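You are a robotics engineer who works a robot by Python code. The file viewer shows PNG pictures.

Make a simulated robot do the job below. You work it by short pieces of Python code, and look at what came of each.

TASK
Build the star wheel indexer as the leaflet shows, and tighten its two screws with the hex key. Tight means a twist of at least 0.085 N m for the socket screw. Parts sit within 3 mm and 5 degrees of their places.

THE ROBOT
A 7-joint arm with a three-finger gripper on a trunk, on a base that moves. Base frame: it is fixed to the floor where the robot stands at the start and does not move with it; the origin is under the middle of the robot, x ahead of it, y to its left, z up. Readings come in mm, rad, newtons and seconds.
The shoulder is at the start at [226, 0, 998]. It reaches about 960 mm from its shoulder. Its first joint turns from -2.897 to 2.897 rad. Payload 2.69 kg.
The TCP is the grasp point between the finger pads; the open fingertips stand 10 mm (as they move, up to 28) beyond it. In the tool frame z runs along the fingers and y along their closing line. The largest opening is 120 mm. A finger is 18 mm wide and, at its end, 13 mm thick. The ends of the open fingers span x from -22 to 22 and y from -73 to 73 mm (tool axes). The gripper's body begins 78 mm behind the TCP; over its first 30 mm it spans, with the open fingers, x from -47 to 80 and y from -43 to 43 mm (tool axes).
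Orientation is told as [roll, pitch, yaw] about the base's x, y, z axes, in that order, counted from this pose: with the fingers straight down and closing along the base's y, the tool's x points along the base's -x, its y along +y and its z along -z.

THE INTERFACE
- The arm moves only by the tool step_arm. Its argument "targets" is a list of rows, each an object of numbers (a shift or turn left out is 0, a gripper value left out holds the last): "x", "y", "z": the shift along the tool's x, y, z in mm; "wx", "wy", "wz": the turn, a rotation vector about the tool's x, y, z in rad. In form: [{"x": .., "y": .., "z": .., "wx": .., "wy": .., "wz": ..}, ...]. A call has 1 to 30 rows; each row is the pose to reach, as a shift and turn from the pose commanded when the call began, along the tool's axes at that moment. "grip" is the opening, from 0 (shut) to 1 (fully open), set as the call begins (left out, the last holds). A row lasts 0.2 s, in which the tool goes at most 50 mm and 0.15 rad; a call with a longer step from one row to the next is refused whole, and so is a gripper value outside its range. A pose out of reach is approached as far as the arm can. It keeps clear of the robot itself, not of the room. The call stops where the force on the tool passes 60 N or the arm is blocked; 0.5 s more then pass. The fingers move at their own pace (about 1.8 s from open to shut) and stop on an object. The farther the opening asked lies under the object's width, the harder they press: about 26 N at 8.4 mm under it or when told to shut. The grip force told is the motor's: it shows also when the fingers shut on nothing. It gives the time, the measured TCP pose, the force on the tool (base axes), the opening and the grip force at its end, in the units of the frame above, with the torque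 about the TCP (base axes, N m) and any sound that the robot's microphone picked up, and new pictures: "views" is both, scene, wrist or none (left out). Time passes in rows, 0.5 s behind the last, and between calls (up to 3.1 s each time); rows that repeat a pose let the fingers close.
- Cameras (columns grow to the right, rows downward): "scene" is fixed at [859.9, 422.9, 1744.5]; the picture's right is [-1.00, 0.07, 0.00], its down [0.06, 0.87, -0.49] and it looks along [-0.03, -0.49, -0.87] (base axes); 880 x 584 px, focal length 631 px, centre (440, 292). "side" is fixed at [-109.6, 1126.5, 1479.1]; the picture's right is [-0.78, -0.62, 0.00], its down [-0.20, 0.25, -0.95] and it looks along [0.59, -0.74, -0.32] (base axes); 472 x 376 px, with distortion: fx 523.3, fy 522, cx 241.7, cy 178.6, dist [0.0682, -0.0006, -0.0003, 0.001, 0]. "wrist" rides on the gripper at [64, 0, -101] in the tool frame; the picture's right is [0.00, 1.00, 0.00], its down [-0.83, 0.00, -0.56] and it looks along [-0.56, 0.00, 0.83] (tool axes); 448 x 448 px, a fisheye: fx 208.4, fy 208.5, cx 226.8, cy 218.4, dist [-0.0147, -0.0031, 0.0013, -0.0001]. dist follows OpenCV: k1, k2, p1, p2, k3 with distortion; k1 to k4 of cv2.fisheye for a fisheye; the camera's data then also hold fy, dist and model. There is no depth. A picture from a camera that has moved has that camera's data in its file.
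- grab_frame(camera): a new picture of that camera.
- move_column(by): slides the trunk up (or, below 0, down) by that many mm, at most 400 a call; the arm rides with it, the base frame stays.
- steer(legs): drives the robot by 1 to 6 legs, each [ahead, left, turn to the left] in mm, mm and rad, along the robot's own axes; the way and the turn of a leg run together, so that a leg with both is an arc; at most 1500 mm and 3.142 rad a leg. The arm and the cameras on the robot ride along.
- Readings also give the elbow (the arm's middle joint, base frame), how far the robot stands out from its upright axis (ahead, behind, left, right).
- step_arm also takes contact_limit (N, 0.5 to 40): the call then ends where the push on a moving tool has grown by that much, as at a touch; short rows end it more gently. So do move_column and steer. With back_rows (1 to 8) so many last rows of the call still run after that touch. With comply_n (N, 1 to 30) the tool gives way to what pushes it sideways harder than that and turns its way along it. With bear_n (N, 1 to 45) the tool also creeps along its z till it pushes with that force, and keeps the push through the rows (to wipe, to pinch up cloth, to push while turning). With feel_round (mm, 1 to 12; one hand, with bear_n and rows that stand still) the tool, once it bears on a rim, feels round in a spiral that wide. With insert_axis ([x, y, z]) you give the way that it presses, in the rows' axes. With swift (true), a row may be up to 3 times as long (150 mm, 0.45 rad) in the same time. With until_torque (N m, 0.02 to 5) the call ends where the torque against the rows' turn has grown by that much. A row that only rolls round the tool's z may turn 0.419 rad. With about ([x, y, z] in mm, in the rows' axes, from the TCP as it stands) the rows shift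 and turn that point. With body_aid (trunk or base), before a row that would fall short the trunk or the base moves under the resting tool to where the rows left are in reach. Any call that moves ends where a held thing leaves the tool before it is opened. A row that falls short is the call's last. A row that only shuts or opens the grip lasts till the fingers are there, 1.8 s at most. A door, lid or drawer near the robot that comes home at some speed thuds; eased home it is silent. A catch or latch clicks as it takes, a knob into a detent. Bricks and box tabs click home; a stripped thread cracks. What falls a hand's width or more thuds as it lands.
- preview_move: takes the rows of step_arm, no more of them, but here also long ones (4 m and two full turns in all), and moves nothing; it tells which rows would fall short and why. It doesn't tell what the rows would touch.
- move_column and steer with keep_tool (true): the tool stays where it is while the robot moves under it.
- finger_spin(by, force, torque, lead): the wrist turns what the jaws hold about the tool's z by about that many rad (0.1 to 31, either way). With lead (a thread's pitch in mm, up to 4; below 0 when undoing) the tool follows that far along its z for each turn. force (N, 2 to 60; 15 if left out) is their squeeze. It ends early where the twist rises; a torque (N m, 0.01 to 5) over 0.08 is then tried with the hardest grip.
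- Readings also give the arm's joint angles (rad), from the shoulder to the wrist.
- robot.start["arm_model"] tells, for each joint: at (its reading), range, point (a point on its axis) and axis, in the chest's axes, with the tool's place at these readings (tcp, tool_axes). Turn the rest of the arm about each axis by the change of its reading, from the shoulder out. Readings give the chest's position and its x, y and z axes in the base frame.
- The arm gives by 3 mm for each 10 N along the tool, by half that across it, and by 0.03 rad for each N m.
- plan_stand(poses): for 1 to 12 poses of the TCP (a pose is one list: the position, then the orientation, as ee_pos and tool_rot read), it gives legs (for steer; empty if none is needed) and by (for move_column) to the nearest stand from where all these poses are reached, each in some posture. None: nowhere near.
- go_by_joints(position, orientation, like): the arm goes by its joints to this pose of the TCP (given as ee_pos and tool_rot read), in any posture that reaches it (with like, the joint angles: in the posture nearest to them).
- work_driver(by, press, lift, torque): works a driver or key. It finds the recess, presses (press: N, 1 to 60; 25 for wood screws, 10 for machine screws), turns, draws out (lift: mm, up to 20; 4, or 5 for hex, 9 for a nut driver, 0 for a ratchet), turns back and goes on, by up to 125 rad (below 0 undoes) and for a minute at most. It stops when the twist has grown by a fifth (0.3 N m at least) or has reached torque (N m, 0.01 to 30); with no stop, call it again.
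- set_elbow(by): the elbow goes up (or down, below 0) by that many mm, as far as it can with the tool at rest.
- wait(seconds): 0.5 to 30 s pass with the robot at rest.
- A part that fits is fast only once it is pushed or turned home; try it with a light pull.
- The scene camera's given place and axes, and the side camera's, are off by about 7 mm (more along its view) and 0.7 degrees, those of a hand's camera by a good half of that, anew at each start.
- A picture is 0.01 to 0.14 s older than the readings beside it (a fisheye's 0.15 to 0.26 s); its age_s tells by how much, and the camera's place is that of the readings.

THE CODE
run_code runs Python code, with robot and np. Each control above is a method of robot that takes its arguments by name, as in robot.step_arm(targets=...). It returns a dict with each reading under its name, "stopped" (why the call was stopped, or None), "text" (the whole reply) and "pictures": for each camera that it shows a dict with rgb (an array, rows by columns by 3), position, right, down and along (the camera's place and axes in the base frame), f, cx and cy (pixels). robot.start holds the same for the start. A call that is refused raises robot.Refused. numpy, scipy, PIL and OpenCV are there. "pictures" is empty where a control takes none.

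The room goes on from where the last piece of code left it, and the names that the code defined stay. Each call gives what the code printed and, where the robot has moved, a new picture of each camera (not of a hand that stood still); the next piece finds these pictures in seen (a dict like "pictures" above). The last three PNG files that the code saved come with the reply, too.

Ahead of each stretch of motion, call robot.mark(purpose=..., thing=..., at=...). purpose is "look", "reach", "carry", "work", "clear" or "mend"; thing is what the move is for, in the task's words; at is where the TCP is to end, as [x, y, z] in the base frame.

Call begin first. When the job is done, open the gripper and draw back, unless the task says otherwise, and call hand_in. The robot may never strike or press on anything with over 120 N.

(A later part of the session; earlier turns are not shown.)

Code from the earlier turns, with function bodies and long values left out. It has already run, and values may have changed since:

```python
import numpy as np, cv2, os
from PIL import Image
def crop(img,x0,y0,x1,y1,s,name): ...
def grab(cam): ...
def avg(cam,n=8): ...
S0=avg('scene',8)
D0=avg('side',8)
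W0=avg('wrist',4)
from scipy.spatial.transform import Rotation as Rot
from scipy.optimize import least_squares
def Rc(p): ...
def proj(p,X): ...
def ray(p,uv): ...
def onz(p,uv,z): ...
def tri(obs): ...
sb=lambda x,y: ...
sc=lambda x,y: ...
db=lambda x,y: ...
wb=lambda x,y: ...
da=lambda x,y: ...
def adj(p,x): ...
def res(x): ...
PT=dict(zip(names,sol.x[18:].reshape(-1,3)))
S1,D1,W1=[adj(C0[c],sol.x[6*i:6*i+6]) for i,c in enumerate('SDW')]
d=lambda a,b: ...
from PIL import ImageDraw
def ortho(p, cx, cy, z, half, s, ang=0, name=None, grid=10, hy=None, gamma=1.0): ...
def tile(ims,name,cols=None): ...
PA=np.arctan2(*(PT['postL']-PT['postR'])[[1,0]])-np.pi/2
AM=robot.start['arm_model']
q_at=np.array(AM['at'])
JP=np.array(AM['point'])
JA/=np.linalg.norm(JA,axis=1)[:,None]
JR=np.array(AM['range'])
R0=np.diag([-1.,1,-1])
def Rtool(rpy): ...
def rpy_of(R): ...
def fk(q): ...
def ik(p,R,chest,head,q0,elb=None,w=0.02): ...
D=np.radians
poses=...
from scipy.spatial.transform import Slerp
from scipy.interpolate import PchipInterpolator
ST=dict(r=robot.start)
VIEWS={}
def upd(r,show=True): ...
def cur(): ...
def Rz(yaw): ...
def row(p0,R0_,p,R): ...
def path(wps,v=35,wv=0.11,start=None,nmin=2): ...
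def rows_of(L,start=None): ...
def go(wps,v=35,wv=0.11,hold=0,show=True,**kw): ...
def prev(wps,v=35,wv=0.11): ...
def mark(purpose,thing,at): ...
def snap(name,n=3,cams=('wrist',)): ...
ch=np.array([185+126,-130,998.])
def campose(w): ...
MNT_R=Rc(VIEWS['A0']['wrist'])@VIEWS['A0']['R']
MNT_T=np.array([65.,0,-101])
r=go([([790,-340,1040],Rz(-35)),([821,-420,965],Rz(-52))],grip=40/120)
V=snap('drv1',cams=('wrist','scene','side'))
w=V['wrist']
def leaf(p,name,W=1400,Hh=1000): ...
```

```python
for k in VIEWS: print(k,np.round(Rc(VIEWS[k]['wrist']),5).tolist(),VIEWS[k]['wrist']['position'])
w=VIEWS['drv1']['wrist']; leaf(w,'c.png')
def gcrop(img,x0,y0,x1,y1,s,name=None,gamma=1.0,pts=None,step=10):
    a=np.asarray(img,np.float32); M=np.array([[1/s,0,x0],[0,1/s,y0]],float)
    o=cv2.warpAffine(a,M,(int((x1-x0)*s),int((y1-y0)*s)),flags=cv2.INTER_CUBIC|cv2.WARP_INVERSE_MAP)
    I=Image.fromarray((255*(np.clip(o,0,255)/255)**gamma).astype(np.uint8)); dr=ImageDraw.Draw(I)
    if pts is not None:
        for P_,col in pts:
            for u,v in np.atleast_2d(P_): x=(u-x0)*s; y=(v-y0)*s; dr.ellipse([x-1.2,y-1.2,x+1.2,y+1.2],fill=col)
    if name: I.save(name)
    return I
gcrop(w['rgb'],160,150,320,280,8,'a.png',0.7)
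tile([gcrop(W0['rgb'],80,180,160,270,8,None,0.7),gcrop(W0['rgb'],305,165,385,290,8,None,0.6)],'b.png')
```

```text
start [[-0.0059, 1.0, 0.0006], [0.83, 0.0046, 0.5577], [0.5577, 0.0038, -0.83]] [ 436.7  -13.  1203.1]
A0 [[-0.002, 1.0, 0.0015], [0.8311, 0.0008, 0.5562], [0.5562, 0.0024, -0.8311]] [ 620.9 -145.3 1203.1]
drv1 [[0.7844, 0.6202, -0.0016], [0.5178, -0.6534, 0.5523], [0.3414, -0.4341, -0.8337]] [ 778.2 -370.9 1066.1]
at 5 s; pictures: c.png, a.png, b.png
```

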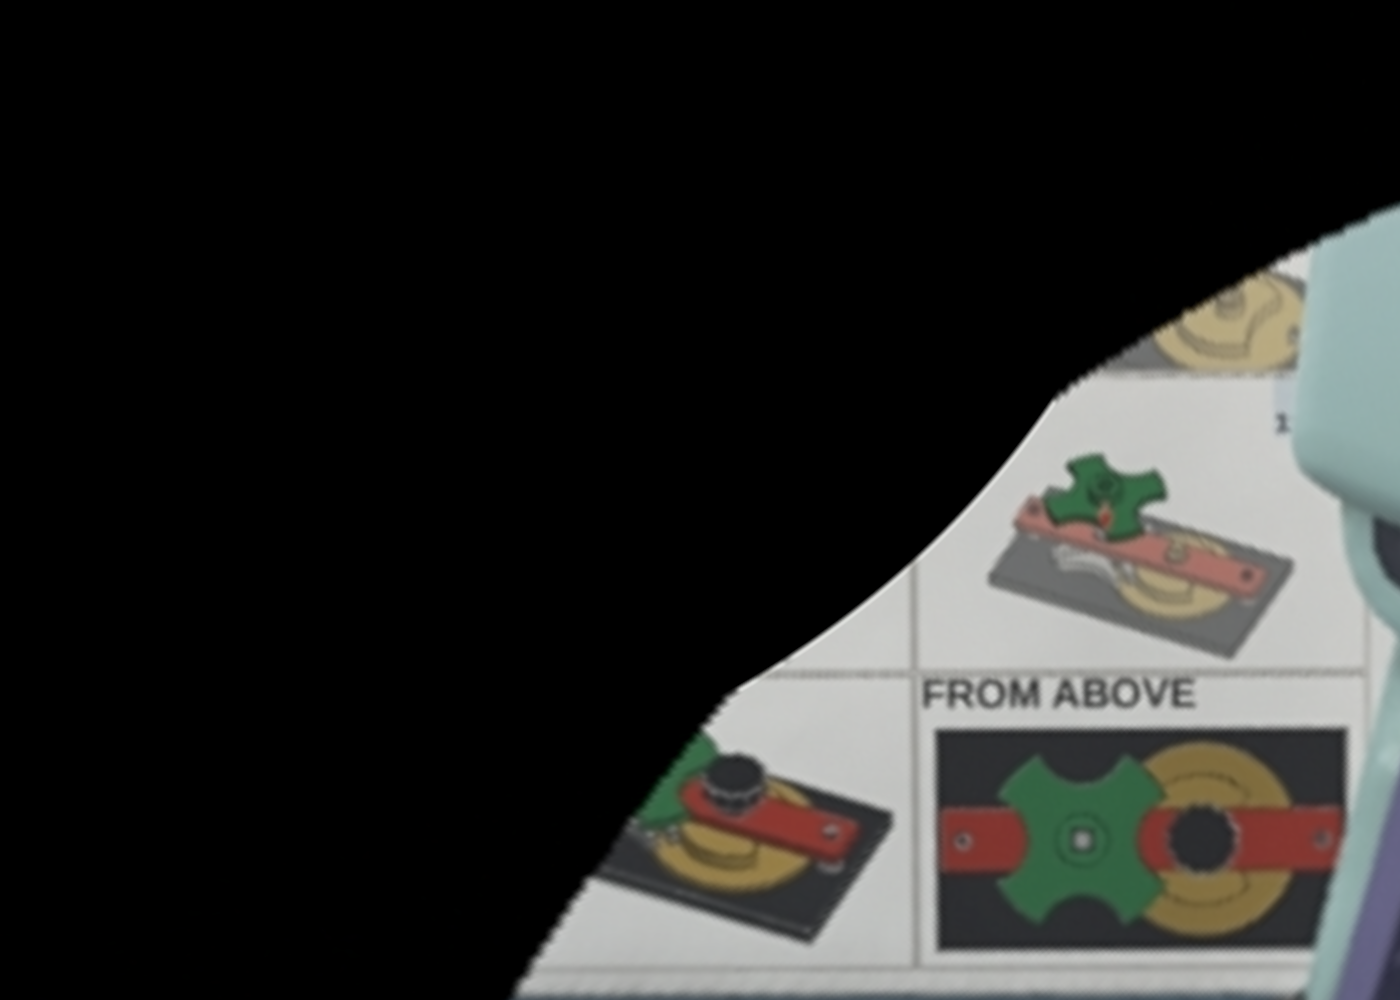

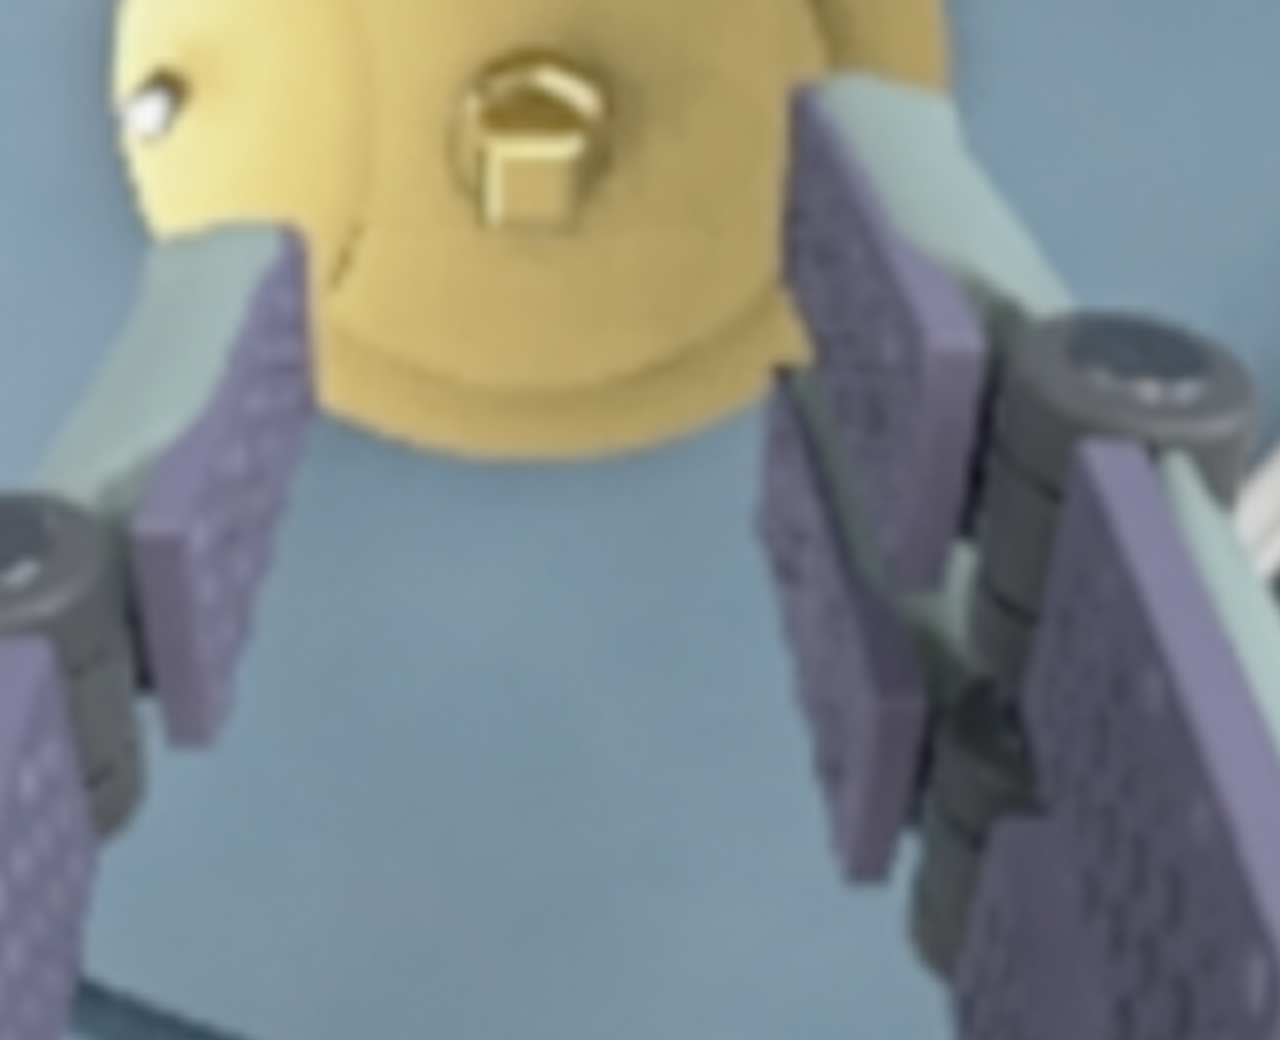

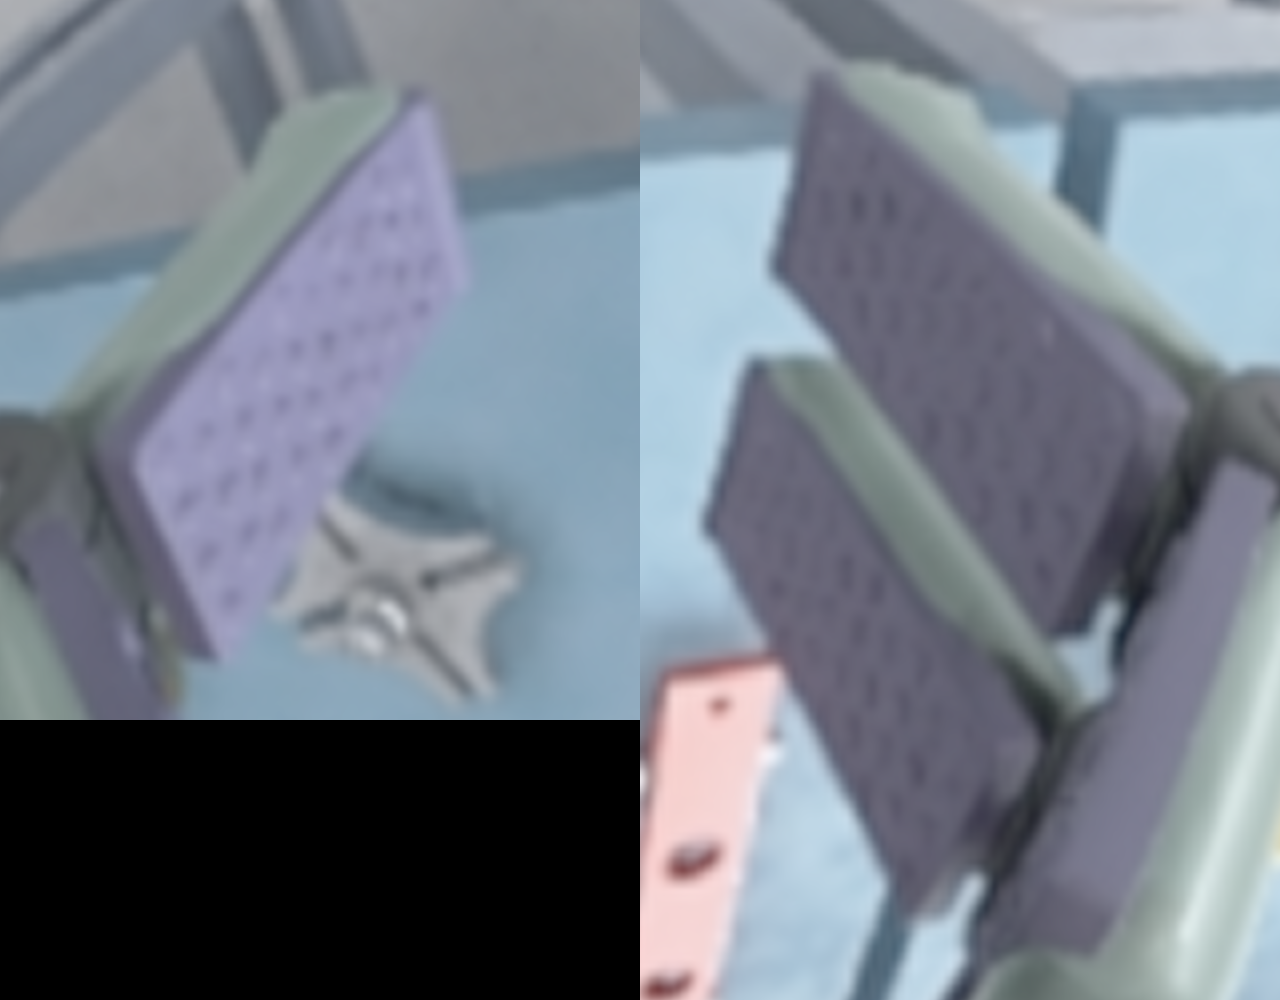

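```python
a=lambda x,y:(80+x/8,180+y/8); b=lambda x,y:(305+(x-640)/8,165+y/8); c=lambda x,y:(160+x/8,150+y/8)
# (width idx, finger(0 thumb,1,-1), side(+1/-1), back?, uv)
FO=[(0,0,1,0,a(430,95)),(0,0,-1,0,a(470,280)),(0,0,1,1,a(135,455)),(0,0,-1,1,a(222,660)),
(0,1,1,0,b(812,72)),(0,1,-1,0,b(770,272)),(0,1,1,1,b(1135,410)),(0,1,-1,1,b(1045,635)),(0,-1,1,0,b(748,358)),(0,-1,-1,0,b(702,527)),(0,-1,-1,1,b(905,912)),
(1,0,1,0,c(303,230)),(1,0,-1,0,c(320,410)),(1,0,1,1,c(186,533)),(1,0,-1,1,c(212,745)),(1,1,1,0,c(792,92)),(1,1,-1,0,c(781,285)),(1,1,1,1,c(925,347)),(1,-1,1,0,c(772,370)),(1,-1,-1,0,c(756,525)),(1,-1,1,1,c(872,705)),(1,-1,-1,1,c(845,883))]
WT=dict(W0); WT['position']=np.array([65.4,-0.4,-101.3]); M_=Rot.from_matrix(np.array([Rc(VIEWS[k]['wrist'])@VIEWS[k]['R'] for k in VIEWS])).mean().as_matrix(); WT['right'],WT['down'],WT['along']=M_
def fres(x):
    cam=adj(WT,x[:6]); r=[]
    for wi,f,s,bk,uv in FO:
        X=[f*x[9]+s*x[10],([119.8,39.5][wi]/2+x[11])*(1 if f else -1),x[6+wi]-bk*x[8]]
        r+=list((proj(cam,X)[0]-uv)/.5)
    return np.r_[r,x[:3]/3,x[3:6]/.007,(x[6]-10)/.7,(x[9]+x[10]-22)/.5,x[11]/.5]
s=least_squares(fres,[0,0,0,0,0,0,10,26,35,13,9,0]); print(s.x, np.degrees(s.x[3:6]), np.sqrt(np.mean(s.fun**2))); print(np.sqrt(np.diag(np.linalg.inv(s.jac.T@s.jac)))); print(s.fun[:44].reshape(-1,2).T*.5)
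WTf=adj(WT,s.x[:6]); print(WTf['position'],Rc(WTf).round(4).tolist())
```

```text
[-4.29 -0.27 -1.82  0.    0.02  0.   10.1  28.18 47.77 12.65  8.38  1.23] [0.21 1.08 0.03] 1.4113280866098465
[0.35 0.38 0.85 0.   0.   0.   0.68 0.74 0.34 0.11 0.08 0.15]
[[-0.89 -0.87  0.3   0.61 -0.21 -0.09  0.03 -0.48 -0.06  0.33  0.19 -0.91
  -1.62  1.15  1.42  0.88  0.58 -0.96  0.82  1.07 -0.5  -0.92]
 [-0.12 -1.08  0.1   0.39  0.69 -0.56 -0.88  0.6  -0.06 -0.95  1.14  0.36
  -0.45 -0.07  0.38  0.34 -0.67 -0.02 -0.24  0.44 -0.37  0.64]]
[  61.11   -0.67 -103.12] [[0.0048, 1.0, 0.0021], [-0.8413, 0.0052, -0.5405], [-0.5405, 0.0008, 0.8413]]
at 5 s; pictures: none, as the robot has not moved
```

```python
from scipy.ndimage import map_coordinates, gaussian_filter1d
def edges(p,X,X2,rng=3.0,minmag=8,pol=None,chan=None):
    """for 3D points X (X2: a little along the curve) find the image edge along the normal. returns idx, uv, normal"""
    uv=proj(p,X); t=proj(p,X2)-uv; t/=np.linalg.norm(t,axis=1)[:,None]+1e-12; n=np.c_[t[:,1],-t[:,0]]
    s=np.arange(-rng-1,rng+1.01,.2); Q=uv[:,None,:]+s[None,:,None]*n[:,None,:]
    img=np.asarray(p['rgb'],float)
    ch=[img[...,i] for i in range(3)] if chan is None else [img@np.array(chan,float)]
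    prof=np.stack([sum(map_coordinates(c,[Q[...,1]+k*t[:,None,1],Q[...,0]+k*t[:,None,0]],order=1,mode='nearest') for k in(-.7,0,.7))/3 for c in ch],-1)
    g=gaussian_filter1d(prof,2.5,axis=1,order=1)/.2
    m=np.linalg.norm(g,axis=2) if pol is None else pol*g.sum(2)
    m=m*np.exp(-.5*(s/(2.0*rng))**2); mm=m.copy(); mm[:,:5]=-1; mm[:,-5:]=-1; k=mm.argmax(1); i=np.arange(len(k))
    ok=(m[i,k]>minmag)&(k>5)&(k<len(s)-6)
    den=m[i,k-1]-2*m[i,k]+m[i,k+1]; off=s[k]+.2*np.where(den<0,.5*(m[i,k-1]-m[i,k+1])/np.minimum(den,-1e-9),0)
    return np.where(ok)[0],(uv+off[:,None]*n)[ok],n[ok]
def circ(c,r,a0=0,a1=360,n=72):
    t=np.radians(np.linspace(a0,a1,n,endpoint=(a1-a0)<360)); f=lambda t:np.c_[c[0]+r*np.cos(t),c[1]+r*np.sin(t),np.full(len(t),c[2])]
    return f(t),f(t+.01)
def seg(A,B,n=20,m=.08):
    A=np.array(A,float);B=np.array(B,float); t=np.linspace(m,1-m,n)[:,None]; return A+t*(B-A),A+(t+.003)*(B-A)
def fit(model,x0,prior=None,rngs=(4,2.5,1.5,1.5),fs=.3,verbose=True):
    """model(x)-> list of (cam,(X,X2),opts)"""
    x=np.array(x0,float)
    for rng in rngs:
        M=model(x); E=[edges(p,*XX,rng=rng,**o) for p,XX,o in M]
        def f(x):
            r=[np.sum((proj(p,XX[0][i])-uv)*n,1) if len(i) else np.zeros(0) for (p,XX,o),(i,uv,n) in zip(model(x),E)]
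            r=np.concatenate(r); r=np.sign(r)*fs*np.sqrt(np.log1p((r/fs)**2))
            return np.r_[r/.3,prior(x)] if prior else r/.3
        s=least_squares(f,x,x_scale='jac'); x=s.x
    if verbose: print('n',sum(len(e[0]) for e in E),'rms px',.3*np.sqrt(np.mean(s.fun**2)))
    fit.E=E; fit.sd=np.sqrt(np.abs(np.diag(np.linalg.pinv(s.jac.T@s.jac))))
    return x
def overlay(p,M,box,s,name=None,gamma=.8):
    pts=[(proj(p,XX[0]),(255,0,255)) for q,XX,o in M if q['rgb'] is p['rgb']]
    return gcrop(p['rgb'],*box,s,name,gamma,pts)
YB=dict(chan=[1,0,-1])
for nm,p in (('scene',S1),('wrist',VIEWS['drv1']['wrist'])):
    m=lambda x:[(p,circ([x[0],x[1],854],x[2],*((100,440) if nm=='wrist' else (150,390))),YB)]
    print(nm,fit(m,[821,-420,56]))
V=VIEWS['drv1']
def wcam(V,mount=None):
    mount=mount or WT; q=dict(V['wrist']); q['position']=V['p']+V['R']@mount['position']
    for k in('right','down','along'): q[k]=V['R']@mount[k]
    return q
for mt in (WT,WTf):
    p=wcam(V,mt); m=lambda x:[(p,circ([x[0],x[1],854],x[2]),YB)]; x=fit(m,[821,-420,56]); print(x,V['R'].T@(np.r_[x[:2],854]-V['p']), 'top',onz(p,(160+530/8,150+180/8),886))
tile([overlay(p,m(x),(165,100,295,220),6),gcrop(V['scene']['rgb'],385,30,485,150,6)],'a.png')
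```

```text
n 72 rms px 0.10122380941183536
scene [ 821.95 -421.71   56.09]
n 57 rms px 0.1438663026996255
wrist [ 820.29 -425.46   55.95]
n 58 rms px 0.12764185354667995
[ 821.12 -425.18   55.89] [ -4.43  -0.18 110.19] top [ 820.97 -425.02  886.  ]
n 58 rms px 0.1659069975195804
[ 820.35 -426.01   55.82] [ -4.62  -1.3  110.19] top [ 820.88 -426.49  886.  ]
at 5 s; pictures: a.png
```

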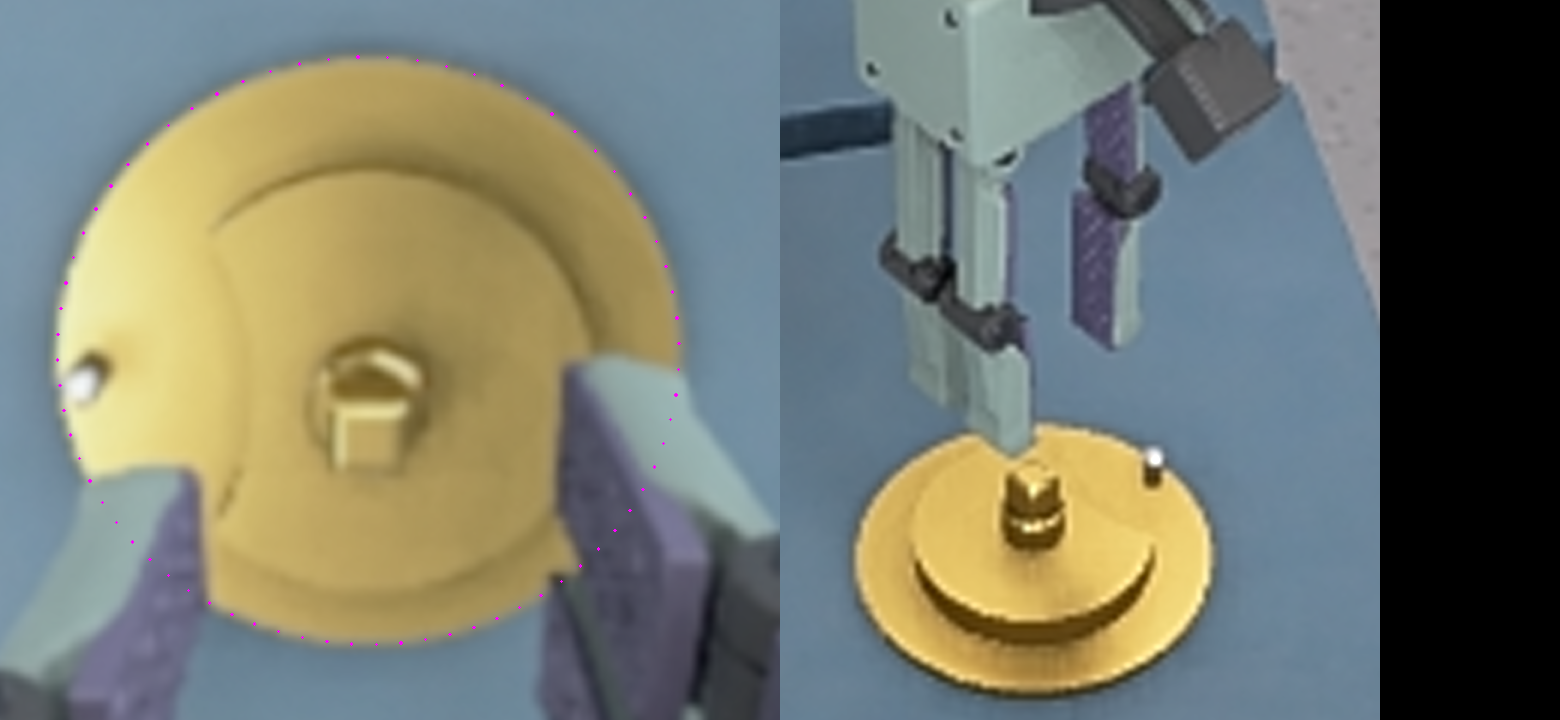

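```python
pw=wcam(V); pin=onz(pw,(178.5,164.1),864); print(pin, np.degrees(np.arctan2(pin[1]+425.18,pin[0]-821.12))%360, np.hypot(pin[1]+425.18,pin[0]-821.12))
mark('reach','brass drive wheel',[820.7,-425.6,893])
r=go([([820.7,-425.6,930],Rz(-52)),([820.7,-425.6,901],Rz(-52))],v=25,grip=30/120)
def down(d,step=1.5,lim=4,back=None,axis=(0,0,-1),**kw):
    p,R=cur(); a=R.T@np.array(axis,float); n=int(np.ceil(d/step)); T=[dict(zip('xyz',map(float,a*d*(i+1)/n))) for i in range(n)]
    if back: T+= [dict(zip('xyz',map(float,a*(d-back))))]; kw['back_rows']=1
    return upd(robot.step_arm(targets=T,contact_limit=lim,**kw))
r=down(12,1.2,4)
V=snap('drv2',cams=('wrist','scene'))
gcrop(V['wrist']['rgb'],120,100,340,320,5,'a.png',.8)
```

```text
[ 781.27 -454.1   864.  ] 215.9688345474617 49.23794128383199
t 6.2 pos [823.2, -424.9, 901.2] rot [  0.23   0.   -51.85] F [1.3, 0.2, -0.4] T [0.0, -0.01, 0.01] w 29.7 gf 0.1 stop None
   q [ 1.49  1.75 -1.37  1.71 -1.36  1.74 -1.98] elb [468.9, -479.6, 1069.6] chest [309.6, -130.8, 996.4]
   > joints allow a turn about the tool's z of: [2.618, -1.047]
t 8.4 pos [823.4, -424.8, 895.2] rot [  0.23   0.   -51.85] F [1.1, -0.3, 0.2] T [0.06, 0.03, 0.01] w 29.7 gf 0.1 stop stopped in row 9: the force on the tool changed by as much as was asked; the commanded pose now lies on the row's line, as far along as the tool got
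   q [ 1.49  1.75 -1.38  1.72 -1.37  1.73 -1.98] elb [471.4, -481.6, 1066.2] chest [309.5, -130.7, 996.3]
   > joints allow a turn about the tool's z of: [2.793, -1.047]
   > stopped in row 9: the force on the tool changed by as much as was asked; the commanded pose now lies on the row's line, as far along as the tool got
at 8 s; pictures: scene, wrist, side, a.png
```

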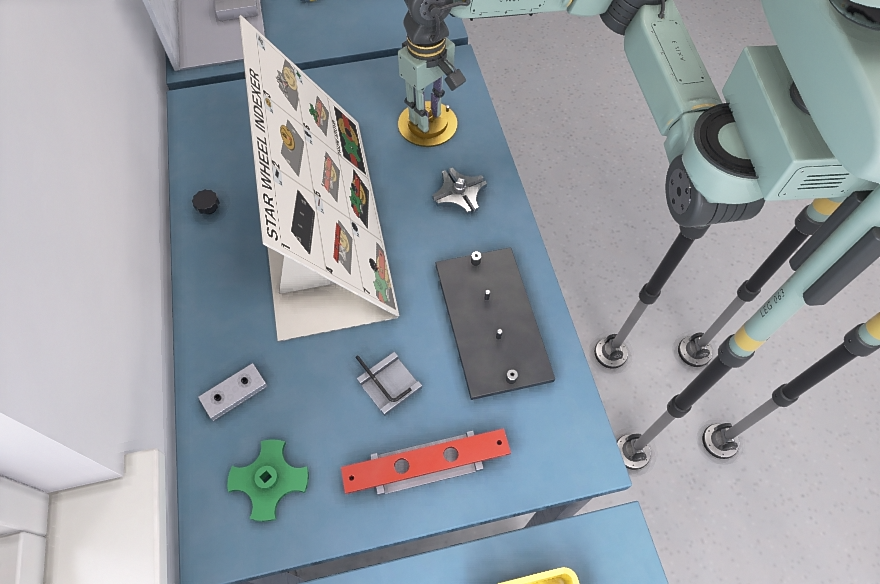

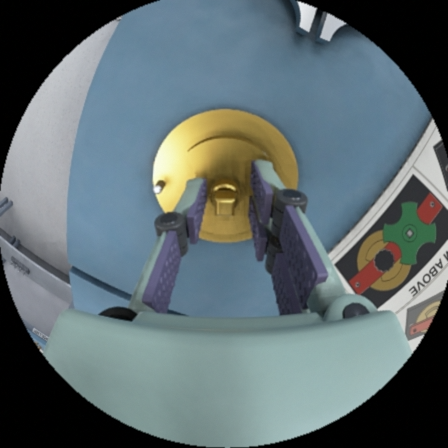

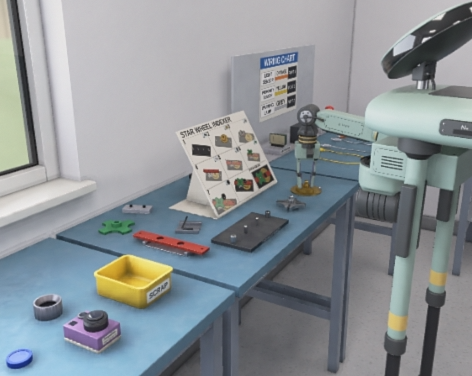

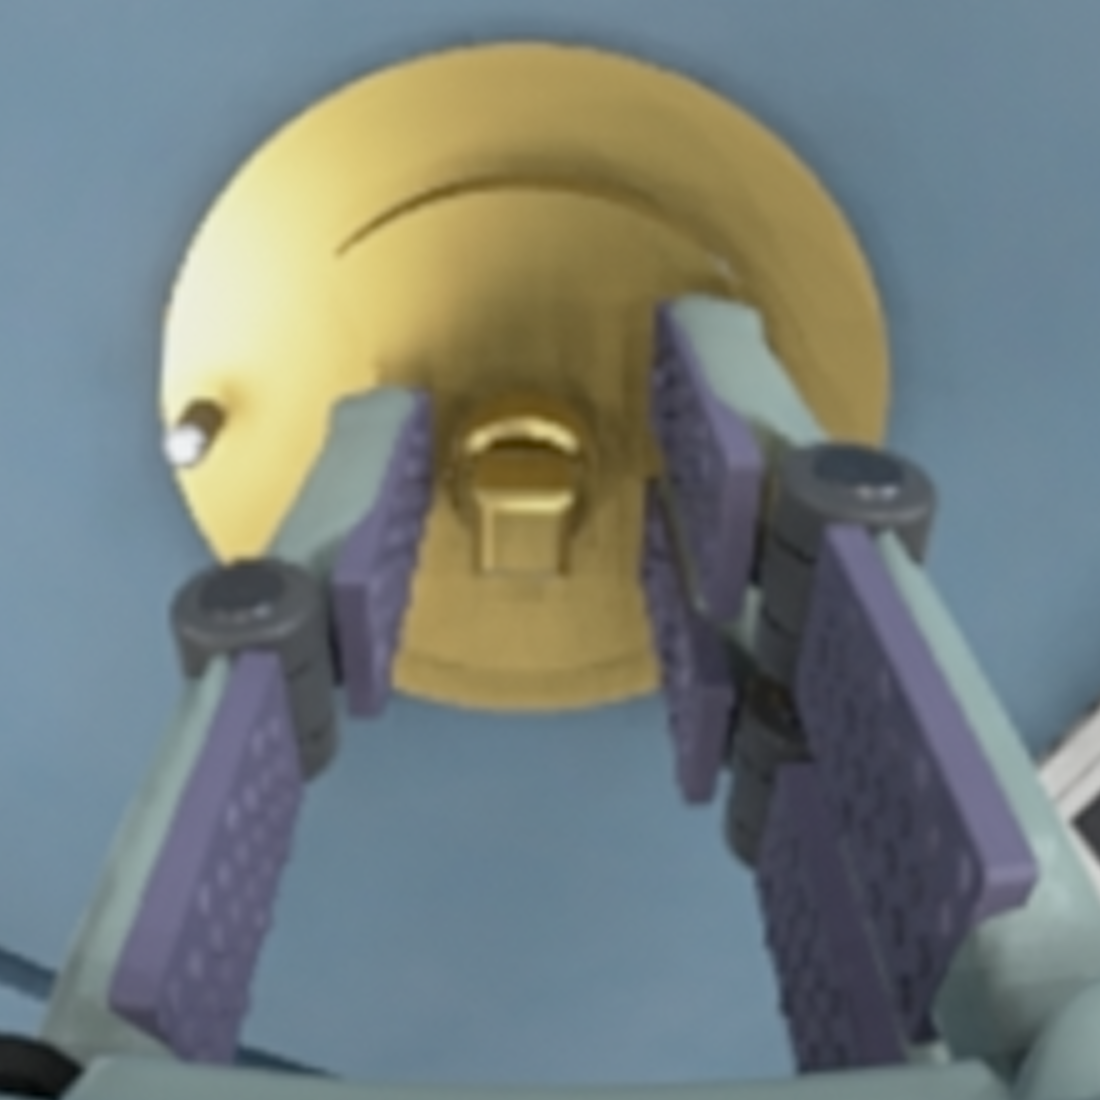

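```python
def tcam(V,mount=None):
    q=dict(V['wrist']); mount=mount or WT
    for k in('position','right','down','along'): q[k]=mount[k]
    return q
w=V['wrist']; print(V['R'].T@(w['position']-V['p']), w['position'])
for k in ('drv1','drv2'):
  for mt in (WT,WTf):
    p=tcam(VIEWS[k],mt); m=lambda x:[(p,circ(x[:3],56,-140,140) if k=='drv1' else circ(x[:3],56,-95,95),YB),(p,circ(x[:3],56,162,198,12),YB)]
    x=fit(m,[-4.5,-.5,110] if k=='drv1' else [1,-1,40],rngs=(6,3,1.5,1.5),verbose=False); print(k,x,fit.sd)
p=tcam(V); print('sq top',onz(p,(120+523/5,100+532/5),7),'pin',onz(p,(120+183/5,100+445/5),29))
overlay(p,m(x),(140,100,310,260),6,'a.png')
```

```text
[  67.41   -1.07 -100.91] [ 780.6 -372.7  996.1]
drv1 [ -4.58  -0.17 110.45] [0.07 0.07 0.2 ]
drv1 [ -4.84  -1.3  110.64] [0.07 0.07 0.21]
drv2 [ 0.72 -1.44 40.84] [0.04 0.05 0.11]
drv2 [-0.88 -2.29 40.13] [0.04 0.05 0.19]
sq top [ 1.61 -1.22  7.  ] pin [  3.35 -50.27  29.  ]
at 8 s; pictures: a.png
```

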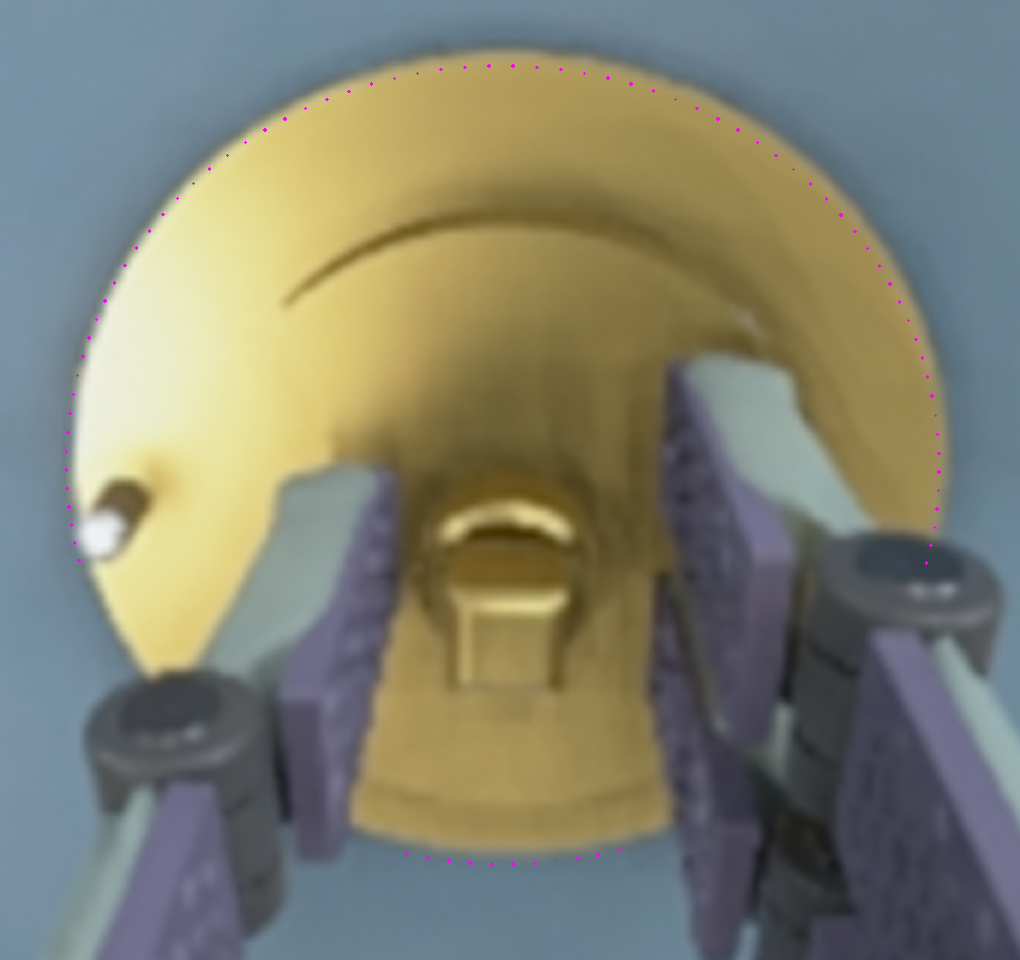

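```python
def rel(x=0,y=0,z=0,wx=0,wy=0,wz=0,n=2,hold=0,show=True,**kw):
    T=[{k:float(v*(i+1)/n) for k,v in zip(('x','y','z','wx','wy','wz'),(x,y,z,wx,wy,wz))} for i in range(n)]
    return upd(robot.step_arm(targets=T+[T[-1]]*hold,**kw),show)
r=rel(y=-2.4,n=1,hold=3,grip=0.0)
V=snap('drv3')
def drvfit(V,x0,mt):
    p=tcam(V,mt); m=lambda x:[(p,circ(x[:3],56,-90,90),YB),(p,circ(x[:3],56,170,190,8),YB)]
    return fit(m,x0,rngs=(6,3,1.5,1.5),verbose=False)
for mt in(WT,WTf): print(drvfit(V,[0,0,40],mt))
gcrop(V['wrist']['rgb'],140,100,310,260,6,'a.png',.8)
```

```text
t 9.2 pos [821.8, -425.4, 894.9] rot [  0.29  -0.11 -51.8 ] F [1.4, 1.0, -0.2] T [-0.02, -0.01, 0.03] w 19.7 gf 25.9 stop None
   q [ 1.5   1.74 -1.38  1.72 -1.37  1.73 -1.98] elb [470.1, -482.6, 1064.1] chest [309.6, -130.7, 996.4]
   > mean force: [1.1, 0.17, 0.15]
   > joints allow a turn about the tool's z of: [2.793, -1.047]
[ 0.15  0.85 40.57]
[-1.48 -0.02 39.57]
at 9 s; pictures: scene, wrist, side, a.png
```

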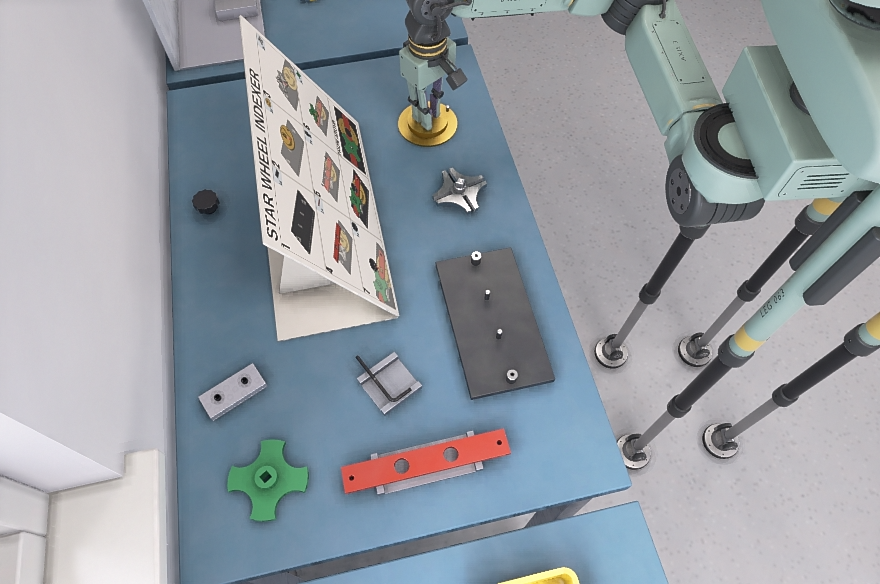

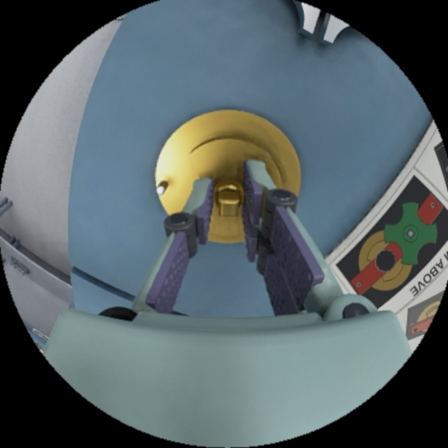

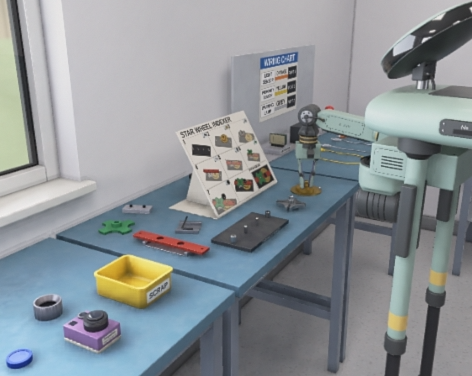

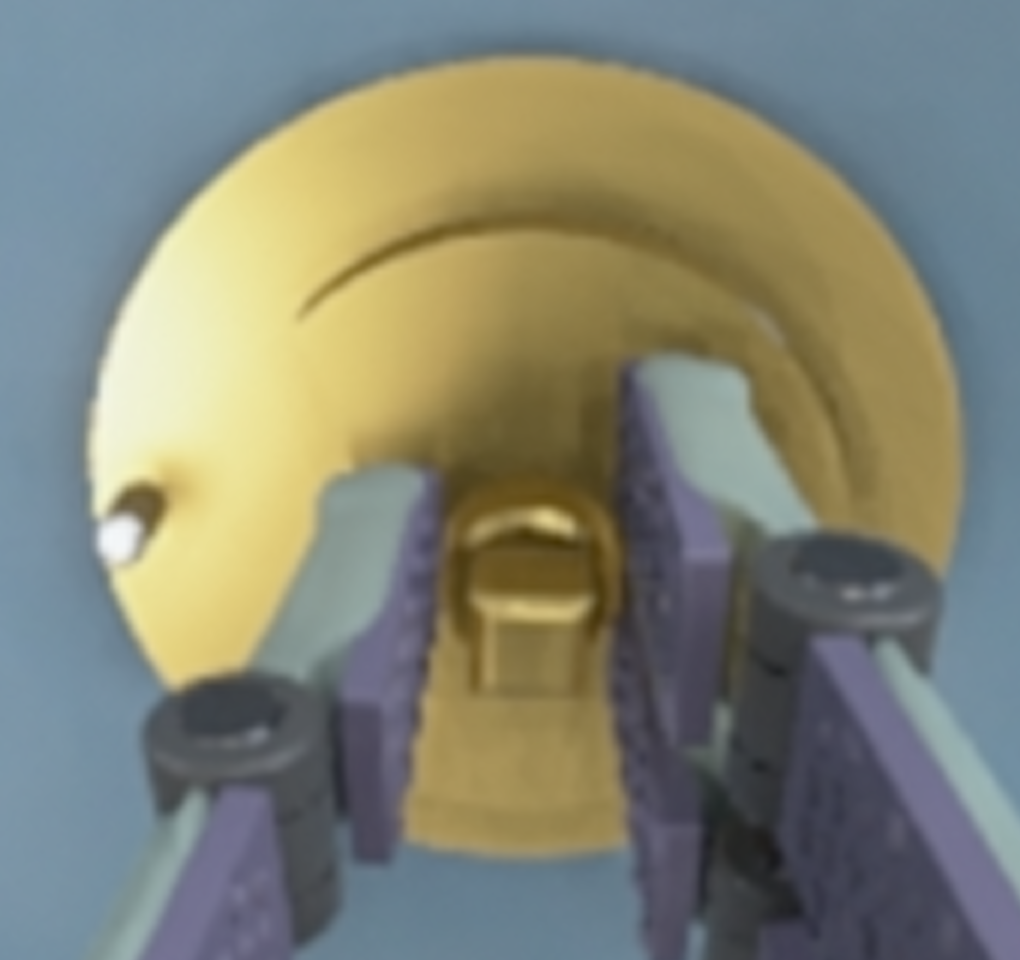

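```python
mark('carry','brass drive wheel',[752,-38,903])
r=go([([820,-423,940],Rz(-50)),([800,-330,968],Rz(-35)),([757,-70,955],Rz(8)),([752,-38,933],Rz(10.7))],v=35,hold=1)
V=snap('drv4',n=4,cams=('wrist','scene','side'))
for mt in(WT,WTf): print(drvfit(V,[0,0,40],mt))
w=V['wrist']; print(V['R'].T@(w['position']-V['p']))
gcrop(w['rgb'],90,40,448,280,4,'a.png',.7); gcrop(V['scene']['rgb'],420,190,570,410,5,'b.png',.8); gcrop(V['side']['rgb'],200,160,300,260,10,'c.png',.8)
```

```text
t 12.6 pos [752.9, -37.5, 933.8] rot [-0.4   0.11 10.26] F [-1.5, -2.0, -5.0] T [-0.15, 0.07, 0.01] w 19.1 gf 26.1 stop None
   q [ 0.91  1.91 -1.23  2.18 -1.1   1.64 -1.98] elb [639.2, -379.7, 1128.8] chest [308.8, -132.8, 997.7]
   > joints allow a turn about the tool's z of: [5.061, -1.047]
[ 0.89  1.68 44.55]
[-0.66  0.8  43.59]
[ 65.21  -0.52 -99.87]
at 13 s; pictures: scene, wrist, side, a.png, b.png, c.png
```

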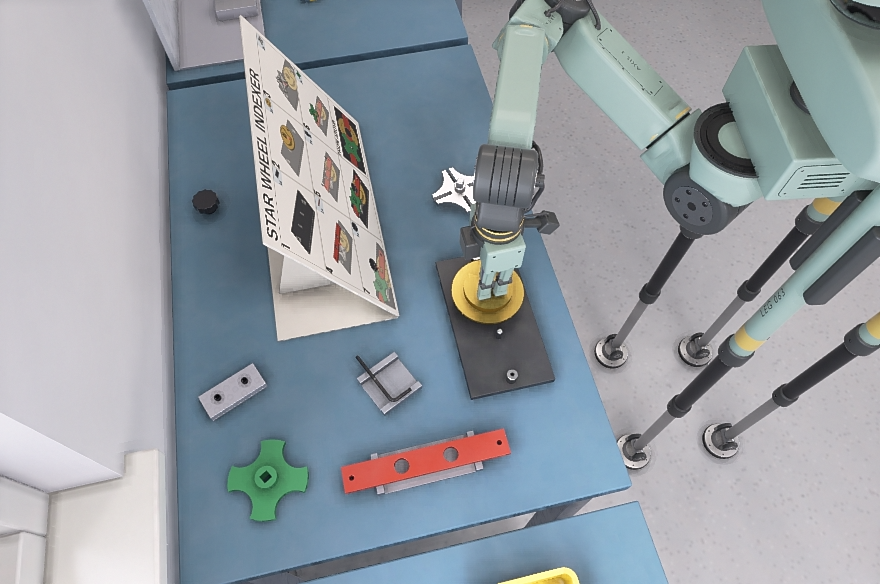

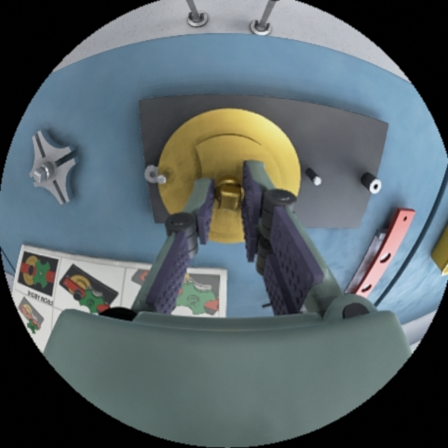

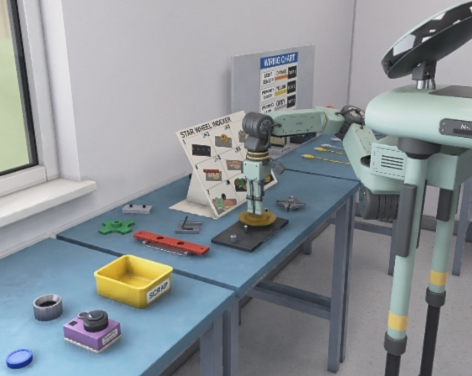

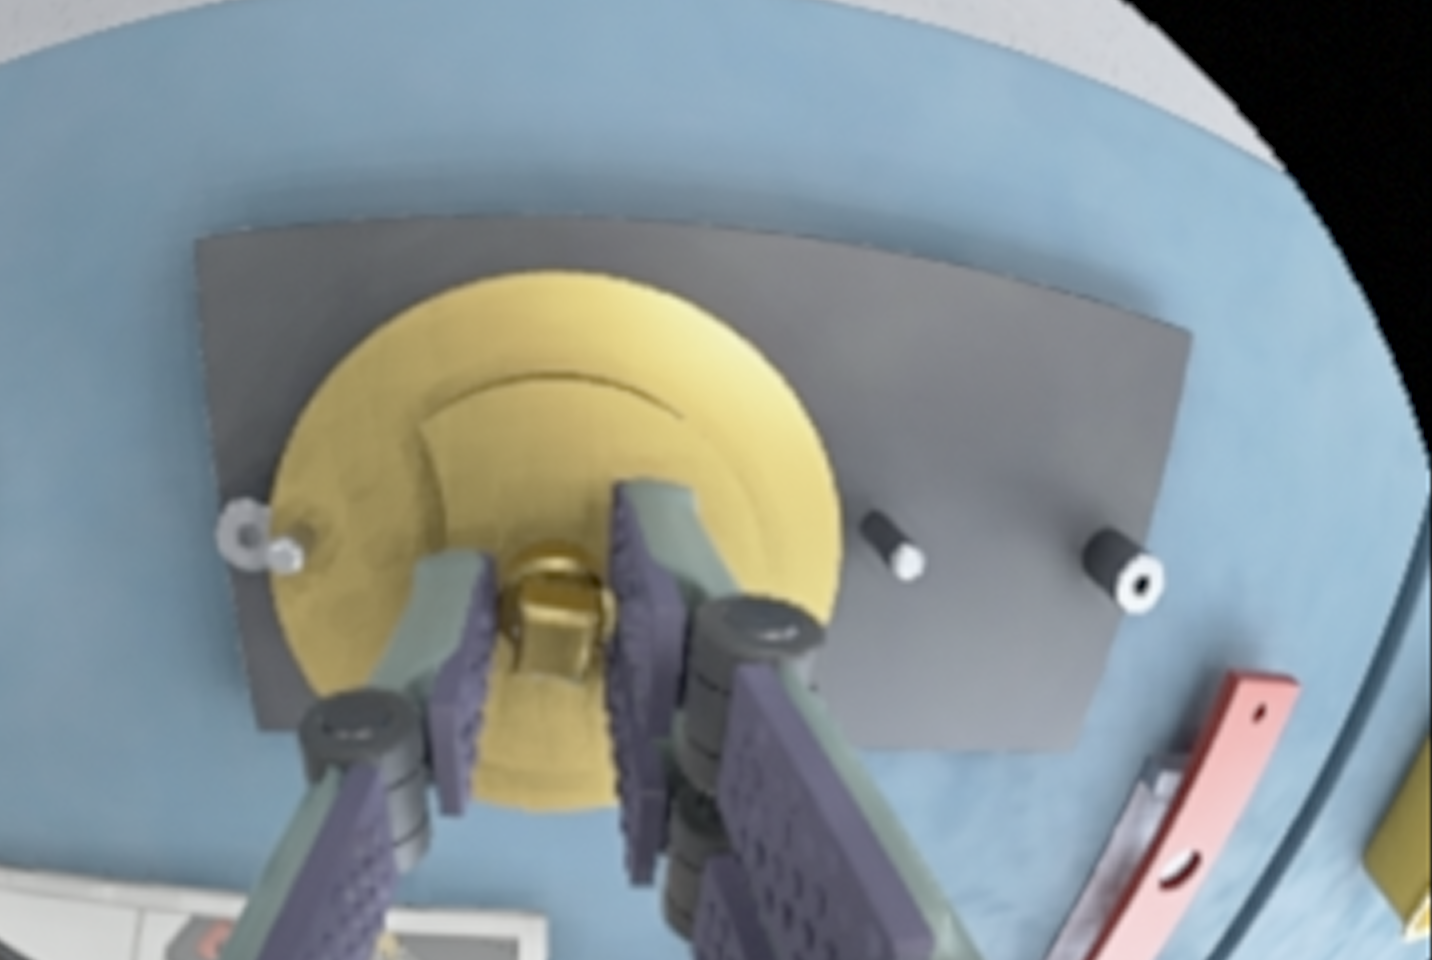

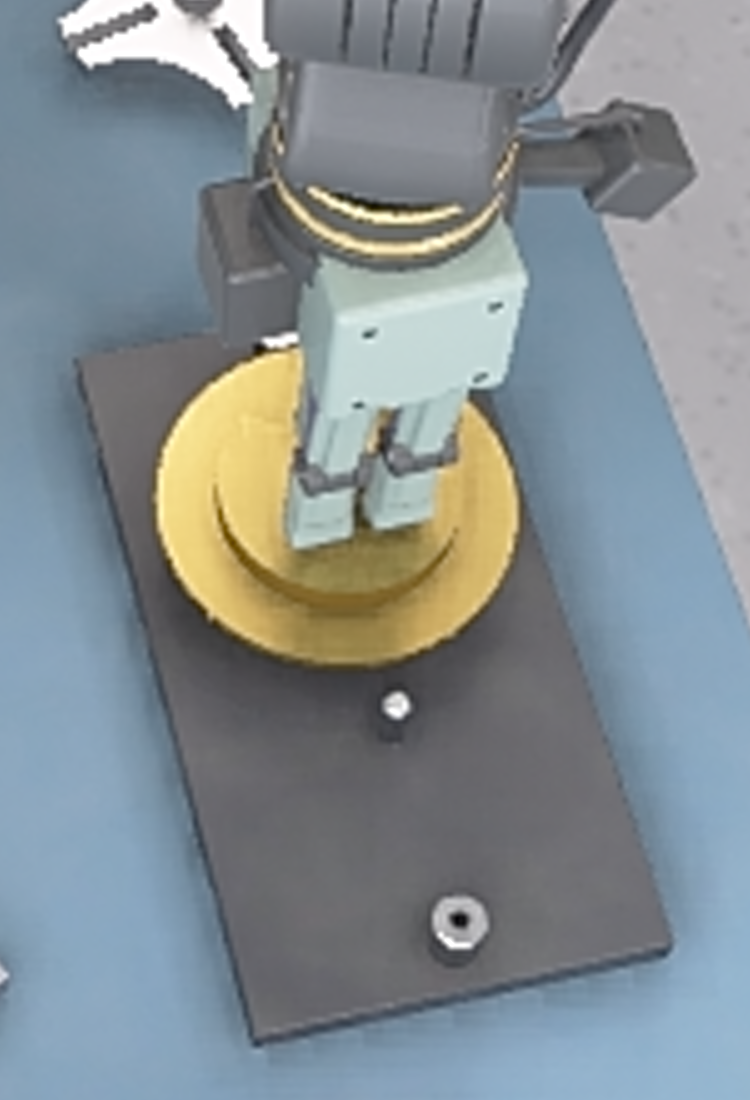

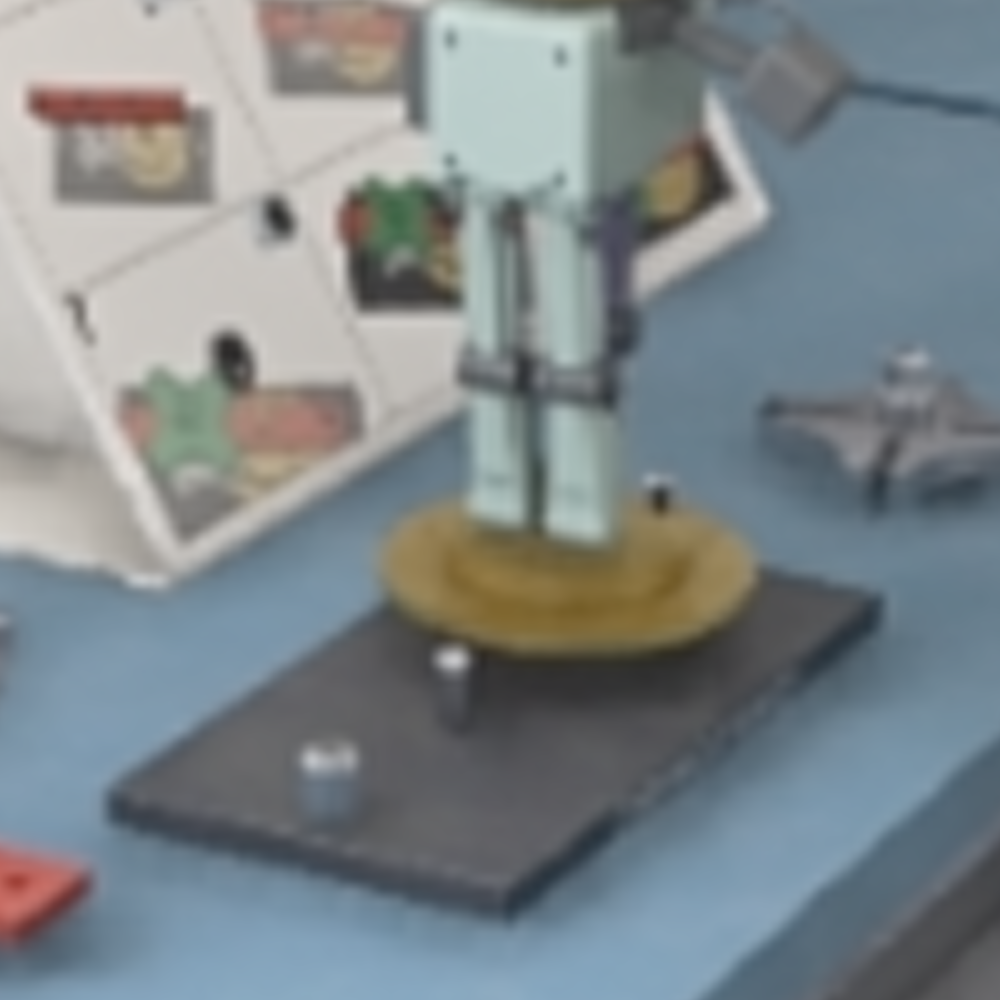

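```python
PC=(PT['pinR']+PT['pinL'])/2; PC[2]=858.
def Tm(c,yaw,rx=0,ry=0):
    R=Rot.from_euler('xyz',[rx,ry,yaw]).as_matrix(); c=np.array(c,float)
    f=lambda XX:tuple(np.atleast_2d(X)@R.T+c for X in XX) if isinstance(XX,tuple) else np.asarray(XX,float)@R.T+c
    f.R=R; f.c=c; return f
def vis(XX,p,boxes):
    uv=proj(p,XX[0]); ok=np.ones(len(uv),bool)
    for x0,y0,x1,y1 in boxes: ok&=~((uv[:,0]>x0)&(uv[:,0]<x1)&(uv[:,1]>y0)&(uv[:,1]<y1))
    return ok
GR=dict(chan=[.33,.33,.33]); BL=dict(chan=[-.5,0,1])
# plate frame: x across (away from robot), y along (to the left)
V=VIEWS['drv4']; Ww=wcam(V)
def with_pose(p,q):
    o=dict(p)
    for k in('position','right','down','along'): o[k]=q[k]
    return o
def plate_wrist(p,T,hw,hl,hp=23,hpo=20):
    return [(p,T(seg([-hw,-hl,0],[-hw,hl,0],40,.03)),BL),(p,T(seg([-hw,-hl,0],[-12,-hl,0],10)),BL),(p,T(seg([20,-hl,0],[hw,-hl,0],8)),BL),(p,T(seg([-hw,hl,0],[-15,hl,0],10)),BL),(p,T(seg([25,hl,0],[hw,hl,0],8)),BL),(p,T(seg([hw,45,0],[hw,hl,0],12)),BL)]
def m(x):
    p=adj(Ww,x[:6]); T=Tm(PC,PA)
    return plate_wrist(p,T,x[6],x[7])+[(p,T(circ([0,35,x[8]],4,n=16)),dict(GR,minmag=15)),(p,T(circ([0,105,x[9]],8,n=24)),dict(GR,minmag=15)),(p,T(circ([0,-105,x[9]],8,170,370,n=16)),GR)]
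x=fit(m,[0,0,0,0,0,0,65,119,23,20],prior=lambda x:np.r_[x[:3]/5,x[3:6]/.02],rngs=(5,3,1.5,1.5)); print(x,np.degrees(x[3:6]),fit.sd)
overlay(Ww,m(x),(120,80,400,250),5,'a.png'); Wp=adj(Ww,x[:6]); xp=x
```

```text
n 34 rms px 0.17851902514450238
[  0.34   4.99   1.68  -0.01  -0.    -0.01  65.77 187.32  32.62  25.21] [-0.58 -0.12 -0.63] [2.15 1.6  2.87 0.01 0.01 0.   0.59 2.41 2.17 1.98]
at 13 s; pictures: a.png
```

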